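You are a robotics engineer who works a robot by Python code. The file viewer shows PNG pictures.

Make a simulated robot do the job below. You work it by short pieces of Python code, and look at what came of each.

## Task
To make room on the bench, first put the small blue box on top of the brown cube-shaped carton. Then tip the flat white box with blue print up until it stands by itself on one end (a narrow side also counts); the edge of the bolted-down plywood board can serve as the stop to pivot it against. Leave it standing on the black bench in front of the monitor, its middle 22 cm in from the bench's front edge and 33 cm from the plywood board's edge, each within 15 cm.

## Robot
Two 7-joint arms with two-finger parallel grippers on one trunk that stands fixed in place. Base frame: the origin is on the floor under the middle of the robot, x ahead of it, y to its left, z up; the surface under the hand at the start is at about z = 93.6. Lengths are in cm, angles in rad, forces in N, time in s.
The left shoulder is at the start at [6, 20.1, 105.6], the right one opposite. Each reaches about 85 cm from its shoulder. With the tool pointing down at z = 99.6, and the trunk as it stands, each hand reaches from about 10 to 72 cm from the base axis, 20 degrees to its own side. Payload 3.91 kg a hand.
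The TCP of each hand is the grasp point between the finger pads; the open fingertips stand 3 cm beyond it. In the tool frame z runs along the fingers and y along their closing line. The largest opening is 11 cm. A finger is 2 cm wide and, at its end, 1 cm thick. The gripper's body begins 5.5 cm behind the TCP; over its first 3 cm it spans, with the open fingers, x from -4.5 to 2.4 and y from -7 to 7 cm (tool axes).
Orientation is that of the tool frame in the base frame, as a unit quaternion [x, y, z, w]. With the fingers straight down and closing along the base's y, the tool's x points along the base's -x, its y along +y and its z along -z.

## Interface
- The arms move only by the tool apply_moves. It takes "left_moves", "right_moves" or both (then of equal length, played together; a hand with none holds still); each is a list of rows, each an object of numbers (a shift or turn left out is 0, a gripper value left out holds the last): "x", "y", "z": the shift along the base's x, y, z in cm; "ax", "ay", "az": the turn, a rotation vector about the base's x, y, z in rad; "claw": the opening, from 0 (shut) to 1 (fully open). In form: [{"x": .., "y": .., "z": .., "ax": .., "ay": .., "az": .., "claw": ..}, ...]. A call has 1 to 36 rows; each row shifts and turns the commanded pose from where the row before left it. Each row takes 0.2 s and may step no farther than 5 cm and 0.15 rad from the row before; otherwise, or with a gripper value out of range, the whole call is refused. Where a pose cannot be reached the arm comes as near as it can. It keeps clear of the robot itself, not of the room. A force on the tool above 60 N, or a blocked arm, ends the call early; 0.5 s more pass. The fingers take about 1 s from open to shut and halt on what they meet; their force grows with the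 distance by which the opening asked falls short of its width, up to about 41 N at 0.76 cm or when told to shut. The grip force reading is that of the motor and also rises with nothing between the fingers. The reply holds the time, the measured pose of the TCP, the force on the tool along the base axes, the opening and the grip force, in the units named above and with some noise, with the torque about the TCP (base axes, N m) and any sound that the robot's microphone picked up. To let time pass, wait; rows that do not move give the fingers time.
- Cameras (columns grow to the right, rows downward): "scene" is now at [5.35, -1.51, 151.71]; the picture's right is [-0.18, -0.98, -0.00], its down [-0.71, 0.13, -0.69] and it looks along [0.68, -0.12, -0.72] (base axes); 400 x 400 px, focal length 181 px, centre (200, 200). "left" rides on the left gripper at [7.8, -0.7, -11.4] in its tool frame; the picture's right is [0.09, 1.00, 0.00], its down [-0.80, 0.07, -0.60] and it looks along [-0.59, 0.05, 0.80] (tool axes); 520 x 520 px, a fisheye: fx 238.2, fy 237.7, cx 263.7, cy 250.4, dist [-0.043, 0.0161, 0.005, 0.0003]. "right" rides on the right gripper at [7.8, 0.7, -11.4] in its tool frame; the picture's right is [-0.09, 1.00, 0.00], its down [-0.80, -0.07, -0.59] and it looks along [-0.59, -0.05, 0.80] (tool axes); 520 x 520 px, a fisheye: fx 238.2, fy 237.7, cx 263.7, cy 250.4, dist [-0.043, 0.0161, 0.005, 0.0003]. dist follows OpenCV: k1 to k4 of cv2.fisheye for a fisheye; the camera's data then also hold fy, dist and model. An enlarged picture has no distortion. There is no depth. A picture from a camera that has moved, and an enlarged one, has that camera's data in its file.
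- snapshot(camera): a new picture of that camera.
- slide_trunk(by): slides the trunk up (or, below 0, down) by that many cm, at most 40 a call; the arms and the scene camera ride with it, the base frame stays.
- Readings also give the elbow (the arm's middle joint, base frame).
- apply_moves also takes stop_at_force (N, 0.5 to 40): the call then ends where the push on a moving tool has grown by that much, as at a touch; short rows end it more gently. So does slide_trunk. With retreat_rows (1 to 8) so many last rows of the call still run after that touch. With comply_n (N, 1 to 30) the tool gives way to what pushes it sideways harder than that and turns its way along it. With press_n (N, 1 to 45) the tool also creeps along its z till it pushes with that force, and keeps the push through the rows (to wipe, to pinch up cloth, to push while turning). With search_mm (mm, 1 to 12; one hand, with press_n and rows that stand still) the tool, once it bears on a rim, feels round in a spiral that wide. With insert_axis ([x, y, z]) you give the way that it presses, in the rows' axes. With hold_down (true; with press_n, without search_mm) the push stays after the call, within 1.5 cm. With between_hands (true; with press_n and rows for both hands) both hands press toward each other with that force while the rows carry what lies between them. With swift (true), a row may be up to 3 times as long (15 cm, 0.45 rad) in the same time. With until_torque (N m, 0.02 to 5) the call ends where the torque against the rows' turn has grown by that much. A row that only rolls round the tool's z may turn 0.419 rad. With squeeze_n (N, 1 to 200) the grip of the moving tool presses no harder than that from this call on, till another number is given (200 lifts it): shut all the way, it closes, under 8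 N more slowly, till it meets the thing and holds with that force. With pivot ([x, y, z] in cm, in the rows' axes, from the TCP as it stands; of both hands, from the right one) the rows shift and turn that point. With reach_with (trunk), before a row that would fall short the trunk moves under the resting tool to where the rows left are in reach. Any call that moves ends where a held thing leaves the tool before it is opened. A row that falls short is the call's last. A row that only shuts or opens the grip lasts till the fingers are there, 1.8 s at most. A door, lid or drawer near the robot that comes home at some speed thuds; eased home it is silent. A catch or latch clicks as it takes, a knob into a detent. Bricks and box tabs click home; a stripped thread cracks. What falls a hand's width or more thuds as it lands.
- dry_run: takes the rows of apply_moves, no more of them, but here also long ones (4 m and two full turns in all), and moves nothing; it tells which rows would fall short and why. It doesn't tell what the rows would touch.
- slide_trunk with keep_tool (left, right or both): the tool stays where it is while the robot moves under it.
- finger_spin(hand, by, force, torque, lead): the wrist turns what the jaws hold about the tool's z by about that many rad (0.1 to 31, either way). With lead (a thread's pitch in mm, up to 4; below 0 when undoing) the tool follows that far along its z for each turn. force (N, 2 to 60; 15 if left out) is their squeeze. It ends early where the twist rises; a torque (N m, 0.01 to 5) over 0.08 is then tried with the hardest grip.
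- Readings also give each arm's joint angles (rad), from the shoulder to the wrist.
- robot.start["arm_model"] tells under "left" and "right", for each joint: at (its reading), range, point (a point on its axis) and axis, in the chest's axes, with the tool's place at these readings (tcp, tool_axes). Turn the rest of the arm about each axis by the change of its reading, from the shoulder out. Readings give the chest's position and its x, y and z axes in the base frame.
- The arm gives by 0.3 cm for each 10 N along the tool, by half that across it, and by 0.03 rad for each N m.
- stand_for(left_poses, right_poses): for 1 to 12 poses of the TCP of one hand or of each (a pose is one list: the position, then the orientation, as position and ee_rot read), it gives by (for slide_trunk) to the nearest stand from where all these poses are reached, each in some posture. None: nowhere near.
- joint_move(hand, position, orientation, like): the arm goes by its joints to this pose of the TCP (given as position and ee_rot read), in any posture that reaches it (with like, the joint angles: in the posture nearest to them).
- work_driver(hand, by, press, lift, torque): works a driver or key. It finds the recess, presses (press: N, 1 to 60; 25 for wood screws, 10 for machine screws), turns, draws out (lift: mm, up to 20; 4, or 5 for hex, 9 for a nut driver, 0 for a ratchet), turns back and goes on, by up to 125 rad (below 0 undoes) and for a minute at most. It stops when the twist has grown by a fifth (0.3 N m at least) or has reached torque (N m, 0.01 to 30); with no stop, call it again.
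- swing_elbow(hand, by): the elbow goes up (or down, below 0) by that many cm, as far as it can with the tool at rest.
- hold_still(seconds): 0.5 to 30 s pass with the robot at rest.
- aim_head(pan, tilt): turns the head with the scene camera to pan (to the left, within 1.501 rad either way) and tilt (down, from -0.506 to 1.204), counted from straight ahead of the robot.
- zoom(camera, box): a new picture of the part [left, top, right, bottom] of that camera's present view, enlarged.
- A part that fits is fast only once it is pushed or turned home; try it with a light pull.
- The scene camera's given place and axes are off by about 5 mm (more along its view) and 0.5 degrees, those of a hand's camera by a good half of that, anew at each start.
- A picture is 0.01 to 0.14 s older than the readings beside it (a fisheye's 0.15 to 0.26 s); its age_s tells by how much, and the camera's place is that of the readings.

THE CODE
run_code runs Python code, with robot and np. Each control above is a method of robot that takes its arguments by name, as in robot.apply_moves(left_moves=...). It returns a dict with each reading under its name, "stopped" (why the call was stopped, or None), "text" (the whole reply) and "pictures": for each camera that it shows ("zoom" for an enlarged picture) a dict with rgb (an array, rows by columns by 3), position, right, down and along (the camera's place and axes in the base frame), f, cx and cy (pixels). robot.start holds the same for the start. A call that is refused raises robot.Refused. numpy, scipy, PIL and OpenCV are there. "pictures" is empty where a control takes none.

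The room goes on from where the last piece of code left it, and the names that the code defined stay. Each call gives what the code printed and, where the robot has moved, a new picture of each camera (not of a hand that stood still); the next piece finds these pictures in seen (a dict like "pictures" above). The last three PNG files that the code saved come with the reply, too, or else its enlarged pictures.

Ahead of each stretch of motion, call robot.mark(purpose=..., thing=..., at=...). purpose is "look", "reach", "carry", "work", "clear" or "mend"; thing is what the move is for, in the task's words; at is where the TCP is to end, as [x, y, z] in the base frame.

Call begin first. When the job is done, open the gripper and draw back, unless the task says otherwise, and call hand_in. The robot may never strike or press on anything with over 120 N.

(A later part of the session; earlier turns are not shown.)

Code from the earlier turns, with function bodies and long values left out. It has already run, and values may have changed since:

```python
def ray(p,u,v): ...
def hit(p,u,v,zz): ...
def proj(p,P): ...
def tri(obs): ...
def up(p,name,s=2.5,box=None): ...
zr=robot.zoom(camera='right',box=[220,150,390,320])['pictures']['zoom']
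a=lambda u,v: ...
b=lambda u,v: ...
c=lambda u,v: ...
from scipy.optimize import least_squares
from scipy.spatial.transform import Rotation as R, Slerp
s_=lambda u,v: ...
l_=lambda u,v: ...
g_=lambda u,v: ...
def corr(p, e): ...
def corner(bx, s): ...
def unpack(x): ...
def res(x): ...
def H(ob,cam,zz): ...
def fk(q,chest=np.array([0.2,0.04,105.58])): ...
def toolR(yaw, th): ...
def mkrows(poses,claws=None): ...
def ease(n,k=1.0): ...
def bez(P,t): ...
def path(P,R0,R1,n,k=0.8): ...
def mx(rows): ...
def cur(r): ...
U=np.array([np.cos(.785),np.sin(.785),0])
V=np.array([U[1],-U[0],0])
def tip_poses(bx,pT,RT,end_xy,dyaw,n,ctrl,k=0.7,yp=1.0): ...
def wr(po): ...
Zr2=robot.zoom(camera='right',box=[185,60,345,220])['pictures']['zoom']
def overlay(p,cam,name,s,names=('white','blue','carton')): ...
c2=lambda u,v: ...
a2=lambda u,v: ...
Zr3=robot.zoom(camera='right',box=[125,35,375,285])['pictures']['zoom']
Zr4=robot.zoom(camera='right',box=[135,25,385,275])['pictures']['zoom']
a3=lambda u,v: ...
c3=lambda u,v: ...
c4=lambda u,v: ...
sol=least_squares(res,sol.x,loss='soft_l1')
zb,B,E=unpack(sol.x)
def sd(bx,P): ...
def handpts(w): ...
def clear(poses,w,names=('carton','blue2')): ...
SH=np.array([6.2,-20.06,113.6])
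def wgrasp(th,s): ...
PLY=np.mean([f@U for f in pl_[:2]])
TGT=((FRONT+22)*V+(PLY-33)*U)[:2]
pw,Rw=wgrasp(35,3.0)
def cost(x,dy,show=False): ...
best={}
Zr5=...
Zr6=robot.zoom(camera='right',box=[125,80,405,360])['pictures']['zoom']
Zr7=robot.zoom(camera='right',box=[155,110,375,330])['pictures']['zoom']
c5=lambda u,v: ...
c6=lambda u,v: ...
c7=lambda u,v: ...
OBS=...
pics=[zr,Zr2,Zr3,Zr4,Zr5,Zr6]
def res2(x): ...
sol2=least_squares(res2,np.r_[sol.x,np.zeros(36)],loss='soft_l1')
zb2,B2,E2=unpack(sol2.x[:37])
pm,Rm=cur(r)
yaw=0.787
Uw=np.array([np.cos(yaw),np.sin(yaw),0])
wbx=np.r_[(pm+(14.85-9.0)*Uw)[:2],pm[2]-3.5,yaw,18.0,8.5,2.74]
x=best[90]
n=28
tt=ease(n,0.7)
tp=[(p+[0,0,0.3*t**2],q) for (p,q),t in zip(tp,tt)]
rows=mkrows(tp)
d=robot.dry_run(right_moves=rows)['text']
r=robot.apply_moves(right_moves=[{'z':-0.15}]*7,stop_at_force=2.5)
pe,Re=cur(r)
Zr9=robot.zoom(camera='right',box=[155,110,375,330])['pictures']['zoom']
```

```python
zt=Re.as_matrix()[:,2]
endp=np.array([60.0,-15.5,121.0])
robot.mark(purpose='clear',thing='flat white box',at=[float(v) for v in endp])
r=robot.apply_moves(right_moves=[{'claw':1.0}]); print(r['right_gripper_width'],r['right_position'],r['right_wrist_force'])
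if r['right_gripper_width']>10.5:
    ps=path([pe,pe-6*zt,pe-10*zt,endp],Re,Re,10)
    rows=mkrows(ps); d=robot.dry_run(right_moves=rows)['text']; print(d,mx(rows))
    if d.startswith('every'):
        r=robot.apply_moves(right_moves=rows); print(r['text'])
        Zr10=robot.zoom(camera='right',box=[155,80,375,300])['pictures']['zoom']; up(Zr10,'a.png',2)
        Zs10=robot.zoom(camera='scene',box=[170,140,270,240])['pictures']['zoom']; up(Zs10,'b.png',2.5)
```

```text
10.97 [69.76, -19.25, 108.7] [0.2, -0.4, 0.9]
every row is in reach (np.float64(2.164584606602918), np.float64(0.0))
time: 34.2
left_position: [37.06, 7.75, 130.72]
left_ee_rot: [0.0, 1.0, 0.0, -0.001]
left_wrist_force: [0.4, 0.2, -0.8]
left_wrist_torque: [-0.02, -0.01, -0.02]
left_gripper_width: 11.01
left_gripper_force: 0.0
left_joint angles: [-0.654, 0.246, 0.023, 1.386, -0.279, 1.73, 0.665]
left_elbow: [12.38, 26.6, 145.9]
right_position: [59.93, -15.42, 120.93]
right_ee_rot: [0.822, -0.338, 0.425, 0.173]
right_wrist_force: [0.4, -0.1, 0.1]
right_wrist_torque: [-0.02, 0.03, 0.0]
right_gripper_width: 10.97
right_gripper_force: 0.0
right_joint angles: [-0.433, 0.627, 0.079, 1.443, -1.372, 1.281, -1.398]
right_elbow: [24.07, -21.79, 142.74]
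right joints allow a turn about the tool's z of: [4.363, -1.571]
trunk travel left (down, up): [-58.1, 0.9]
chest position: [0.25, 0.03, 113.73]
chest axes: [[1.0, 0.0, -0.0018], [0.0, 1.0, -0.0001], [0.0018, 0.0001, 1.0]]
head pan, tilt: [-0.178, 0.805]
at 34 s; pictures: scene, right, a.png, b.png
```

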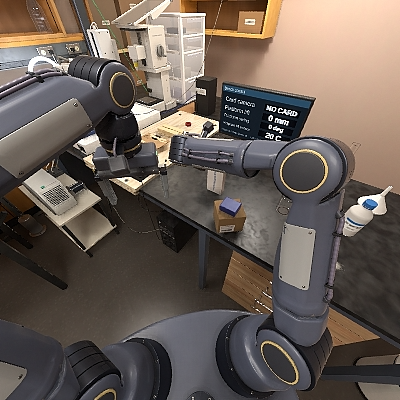

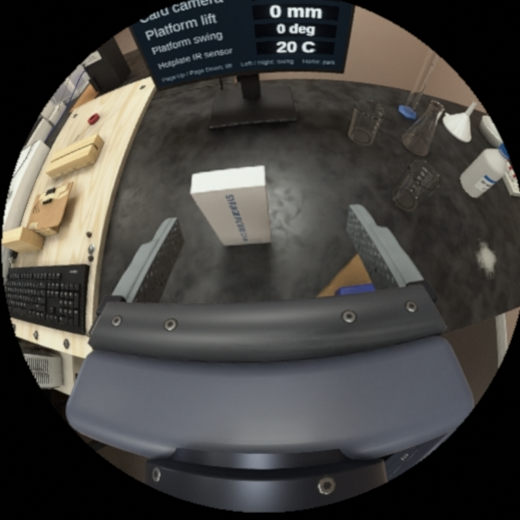

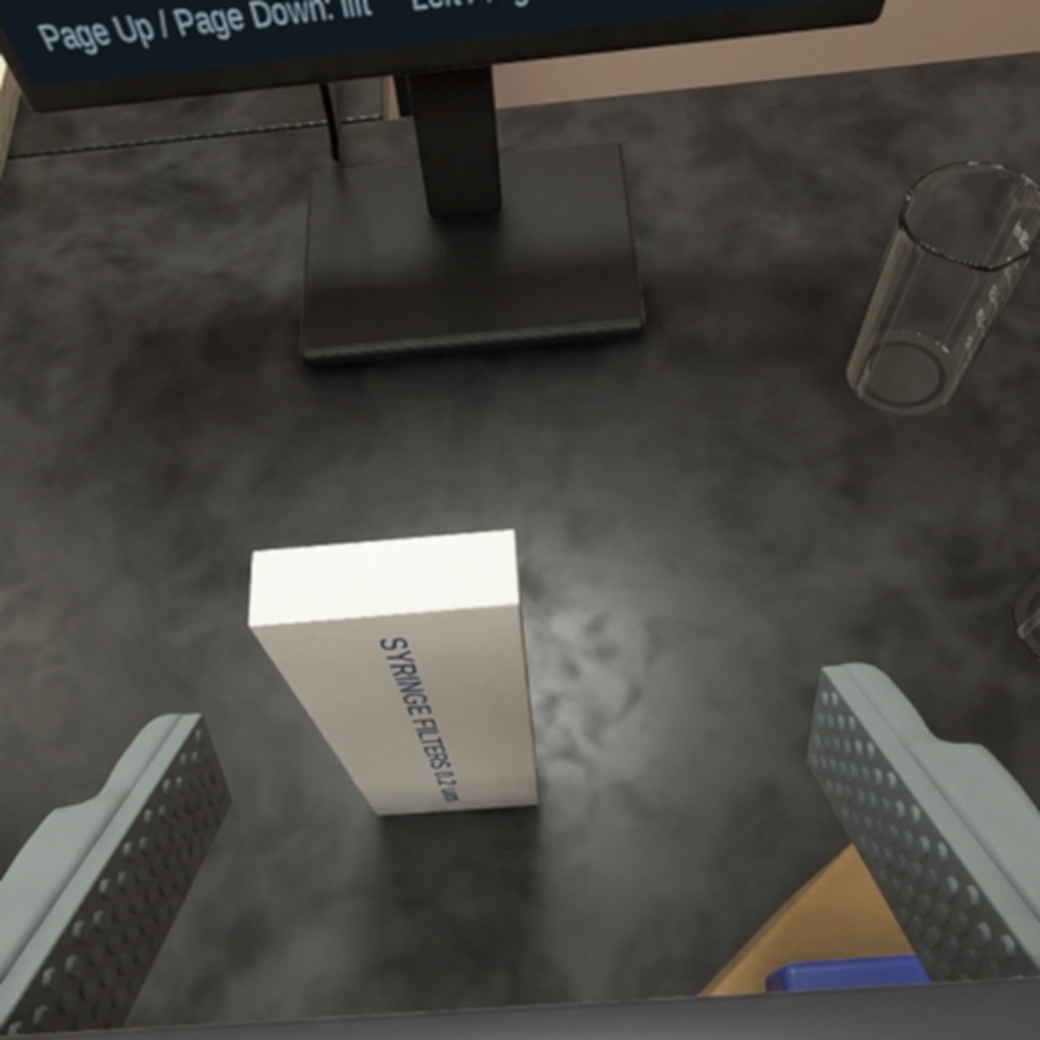

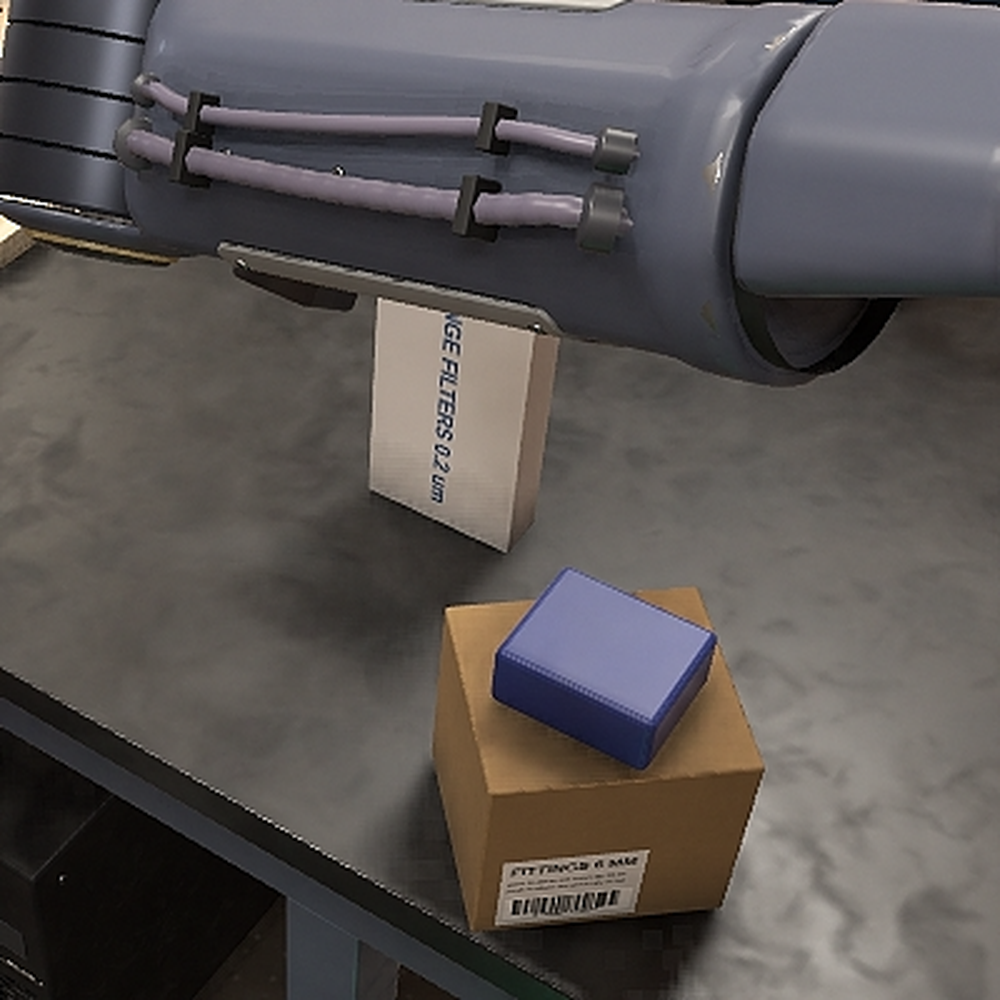

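```python
q=lambda u,v:(Zs10,u/2.5-.3,v/2.5-.3)
A_,B_,C_=H(q(369,490),'scene',zb),H(q(508,553),'scene',zb),H(q(533,521),'scene',zb)
mid=(A_+C_)/2
f2=[H(q(0,667),'scene',zb)@V,H(q(575,998),'scene',zb)@V]
print(mid,'from front',mid@V-np.mean(f2),'from plywood',PLY-mid@U)
print('carton bottom corners now',H(q(470,930),'scene',zb),H(q(721,905),'scene',zb),'start',corner(B['carton'],(-1,1,0)),corner(B['carton'],(-1,-1,0)))
s=robot.snapshot(camera='right')['pictures']['right']; up(s,'a.png',2)
```

```text
[ 71.193 -20.846  93.854] from front 22.074650697002006 from plywood 33.01851324322233
carton bottom corners now [ 45.563 -15.811  93.854] [ 45.016 -26.782  93.854] start [ 45.462 -15.836  93.854] [ 44.904 -26.717  93.854]
at 34 s; pictures: a.png
```

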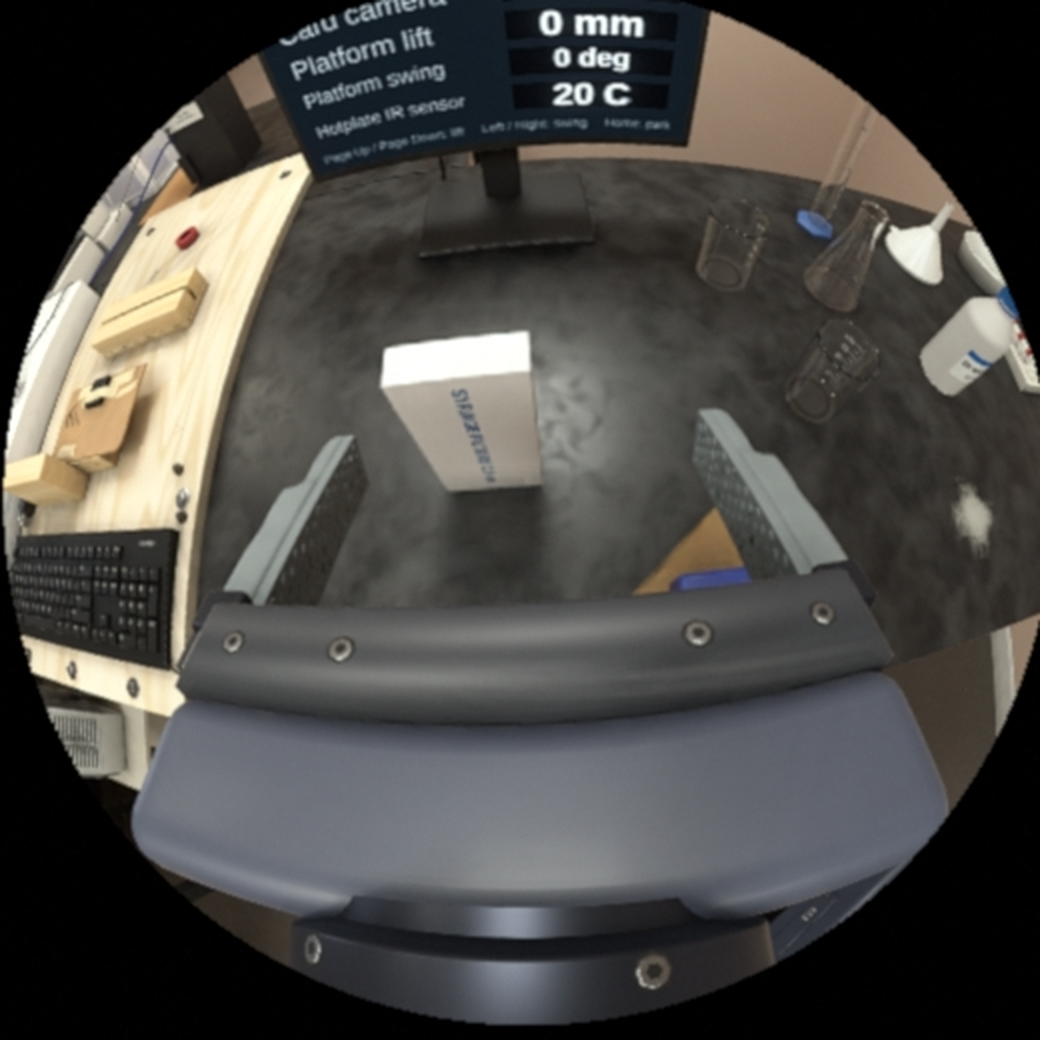

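Request:
hand_in()

```text
Handed in.
```

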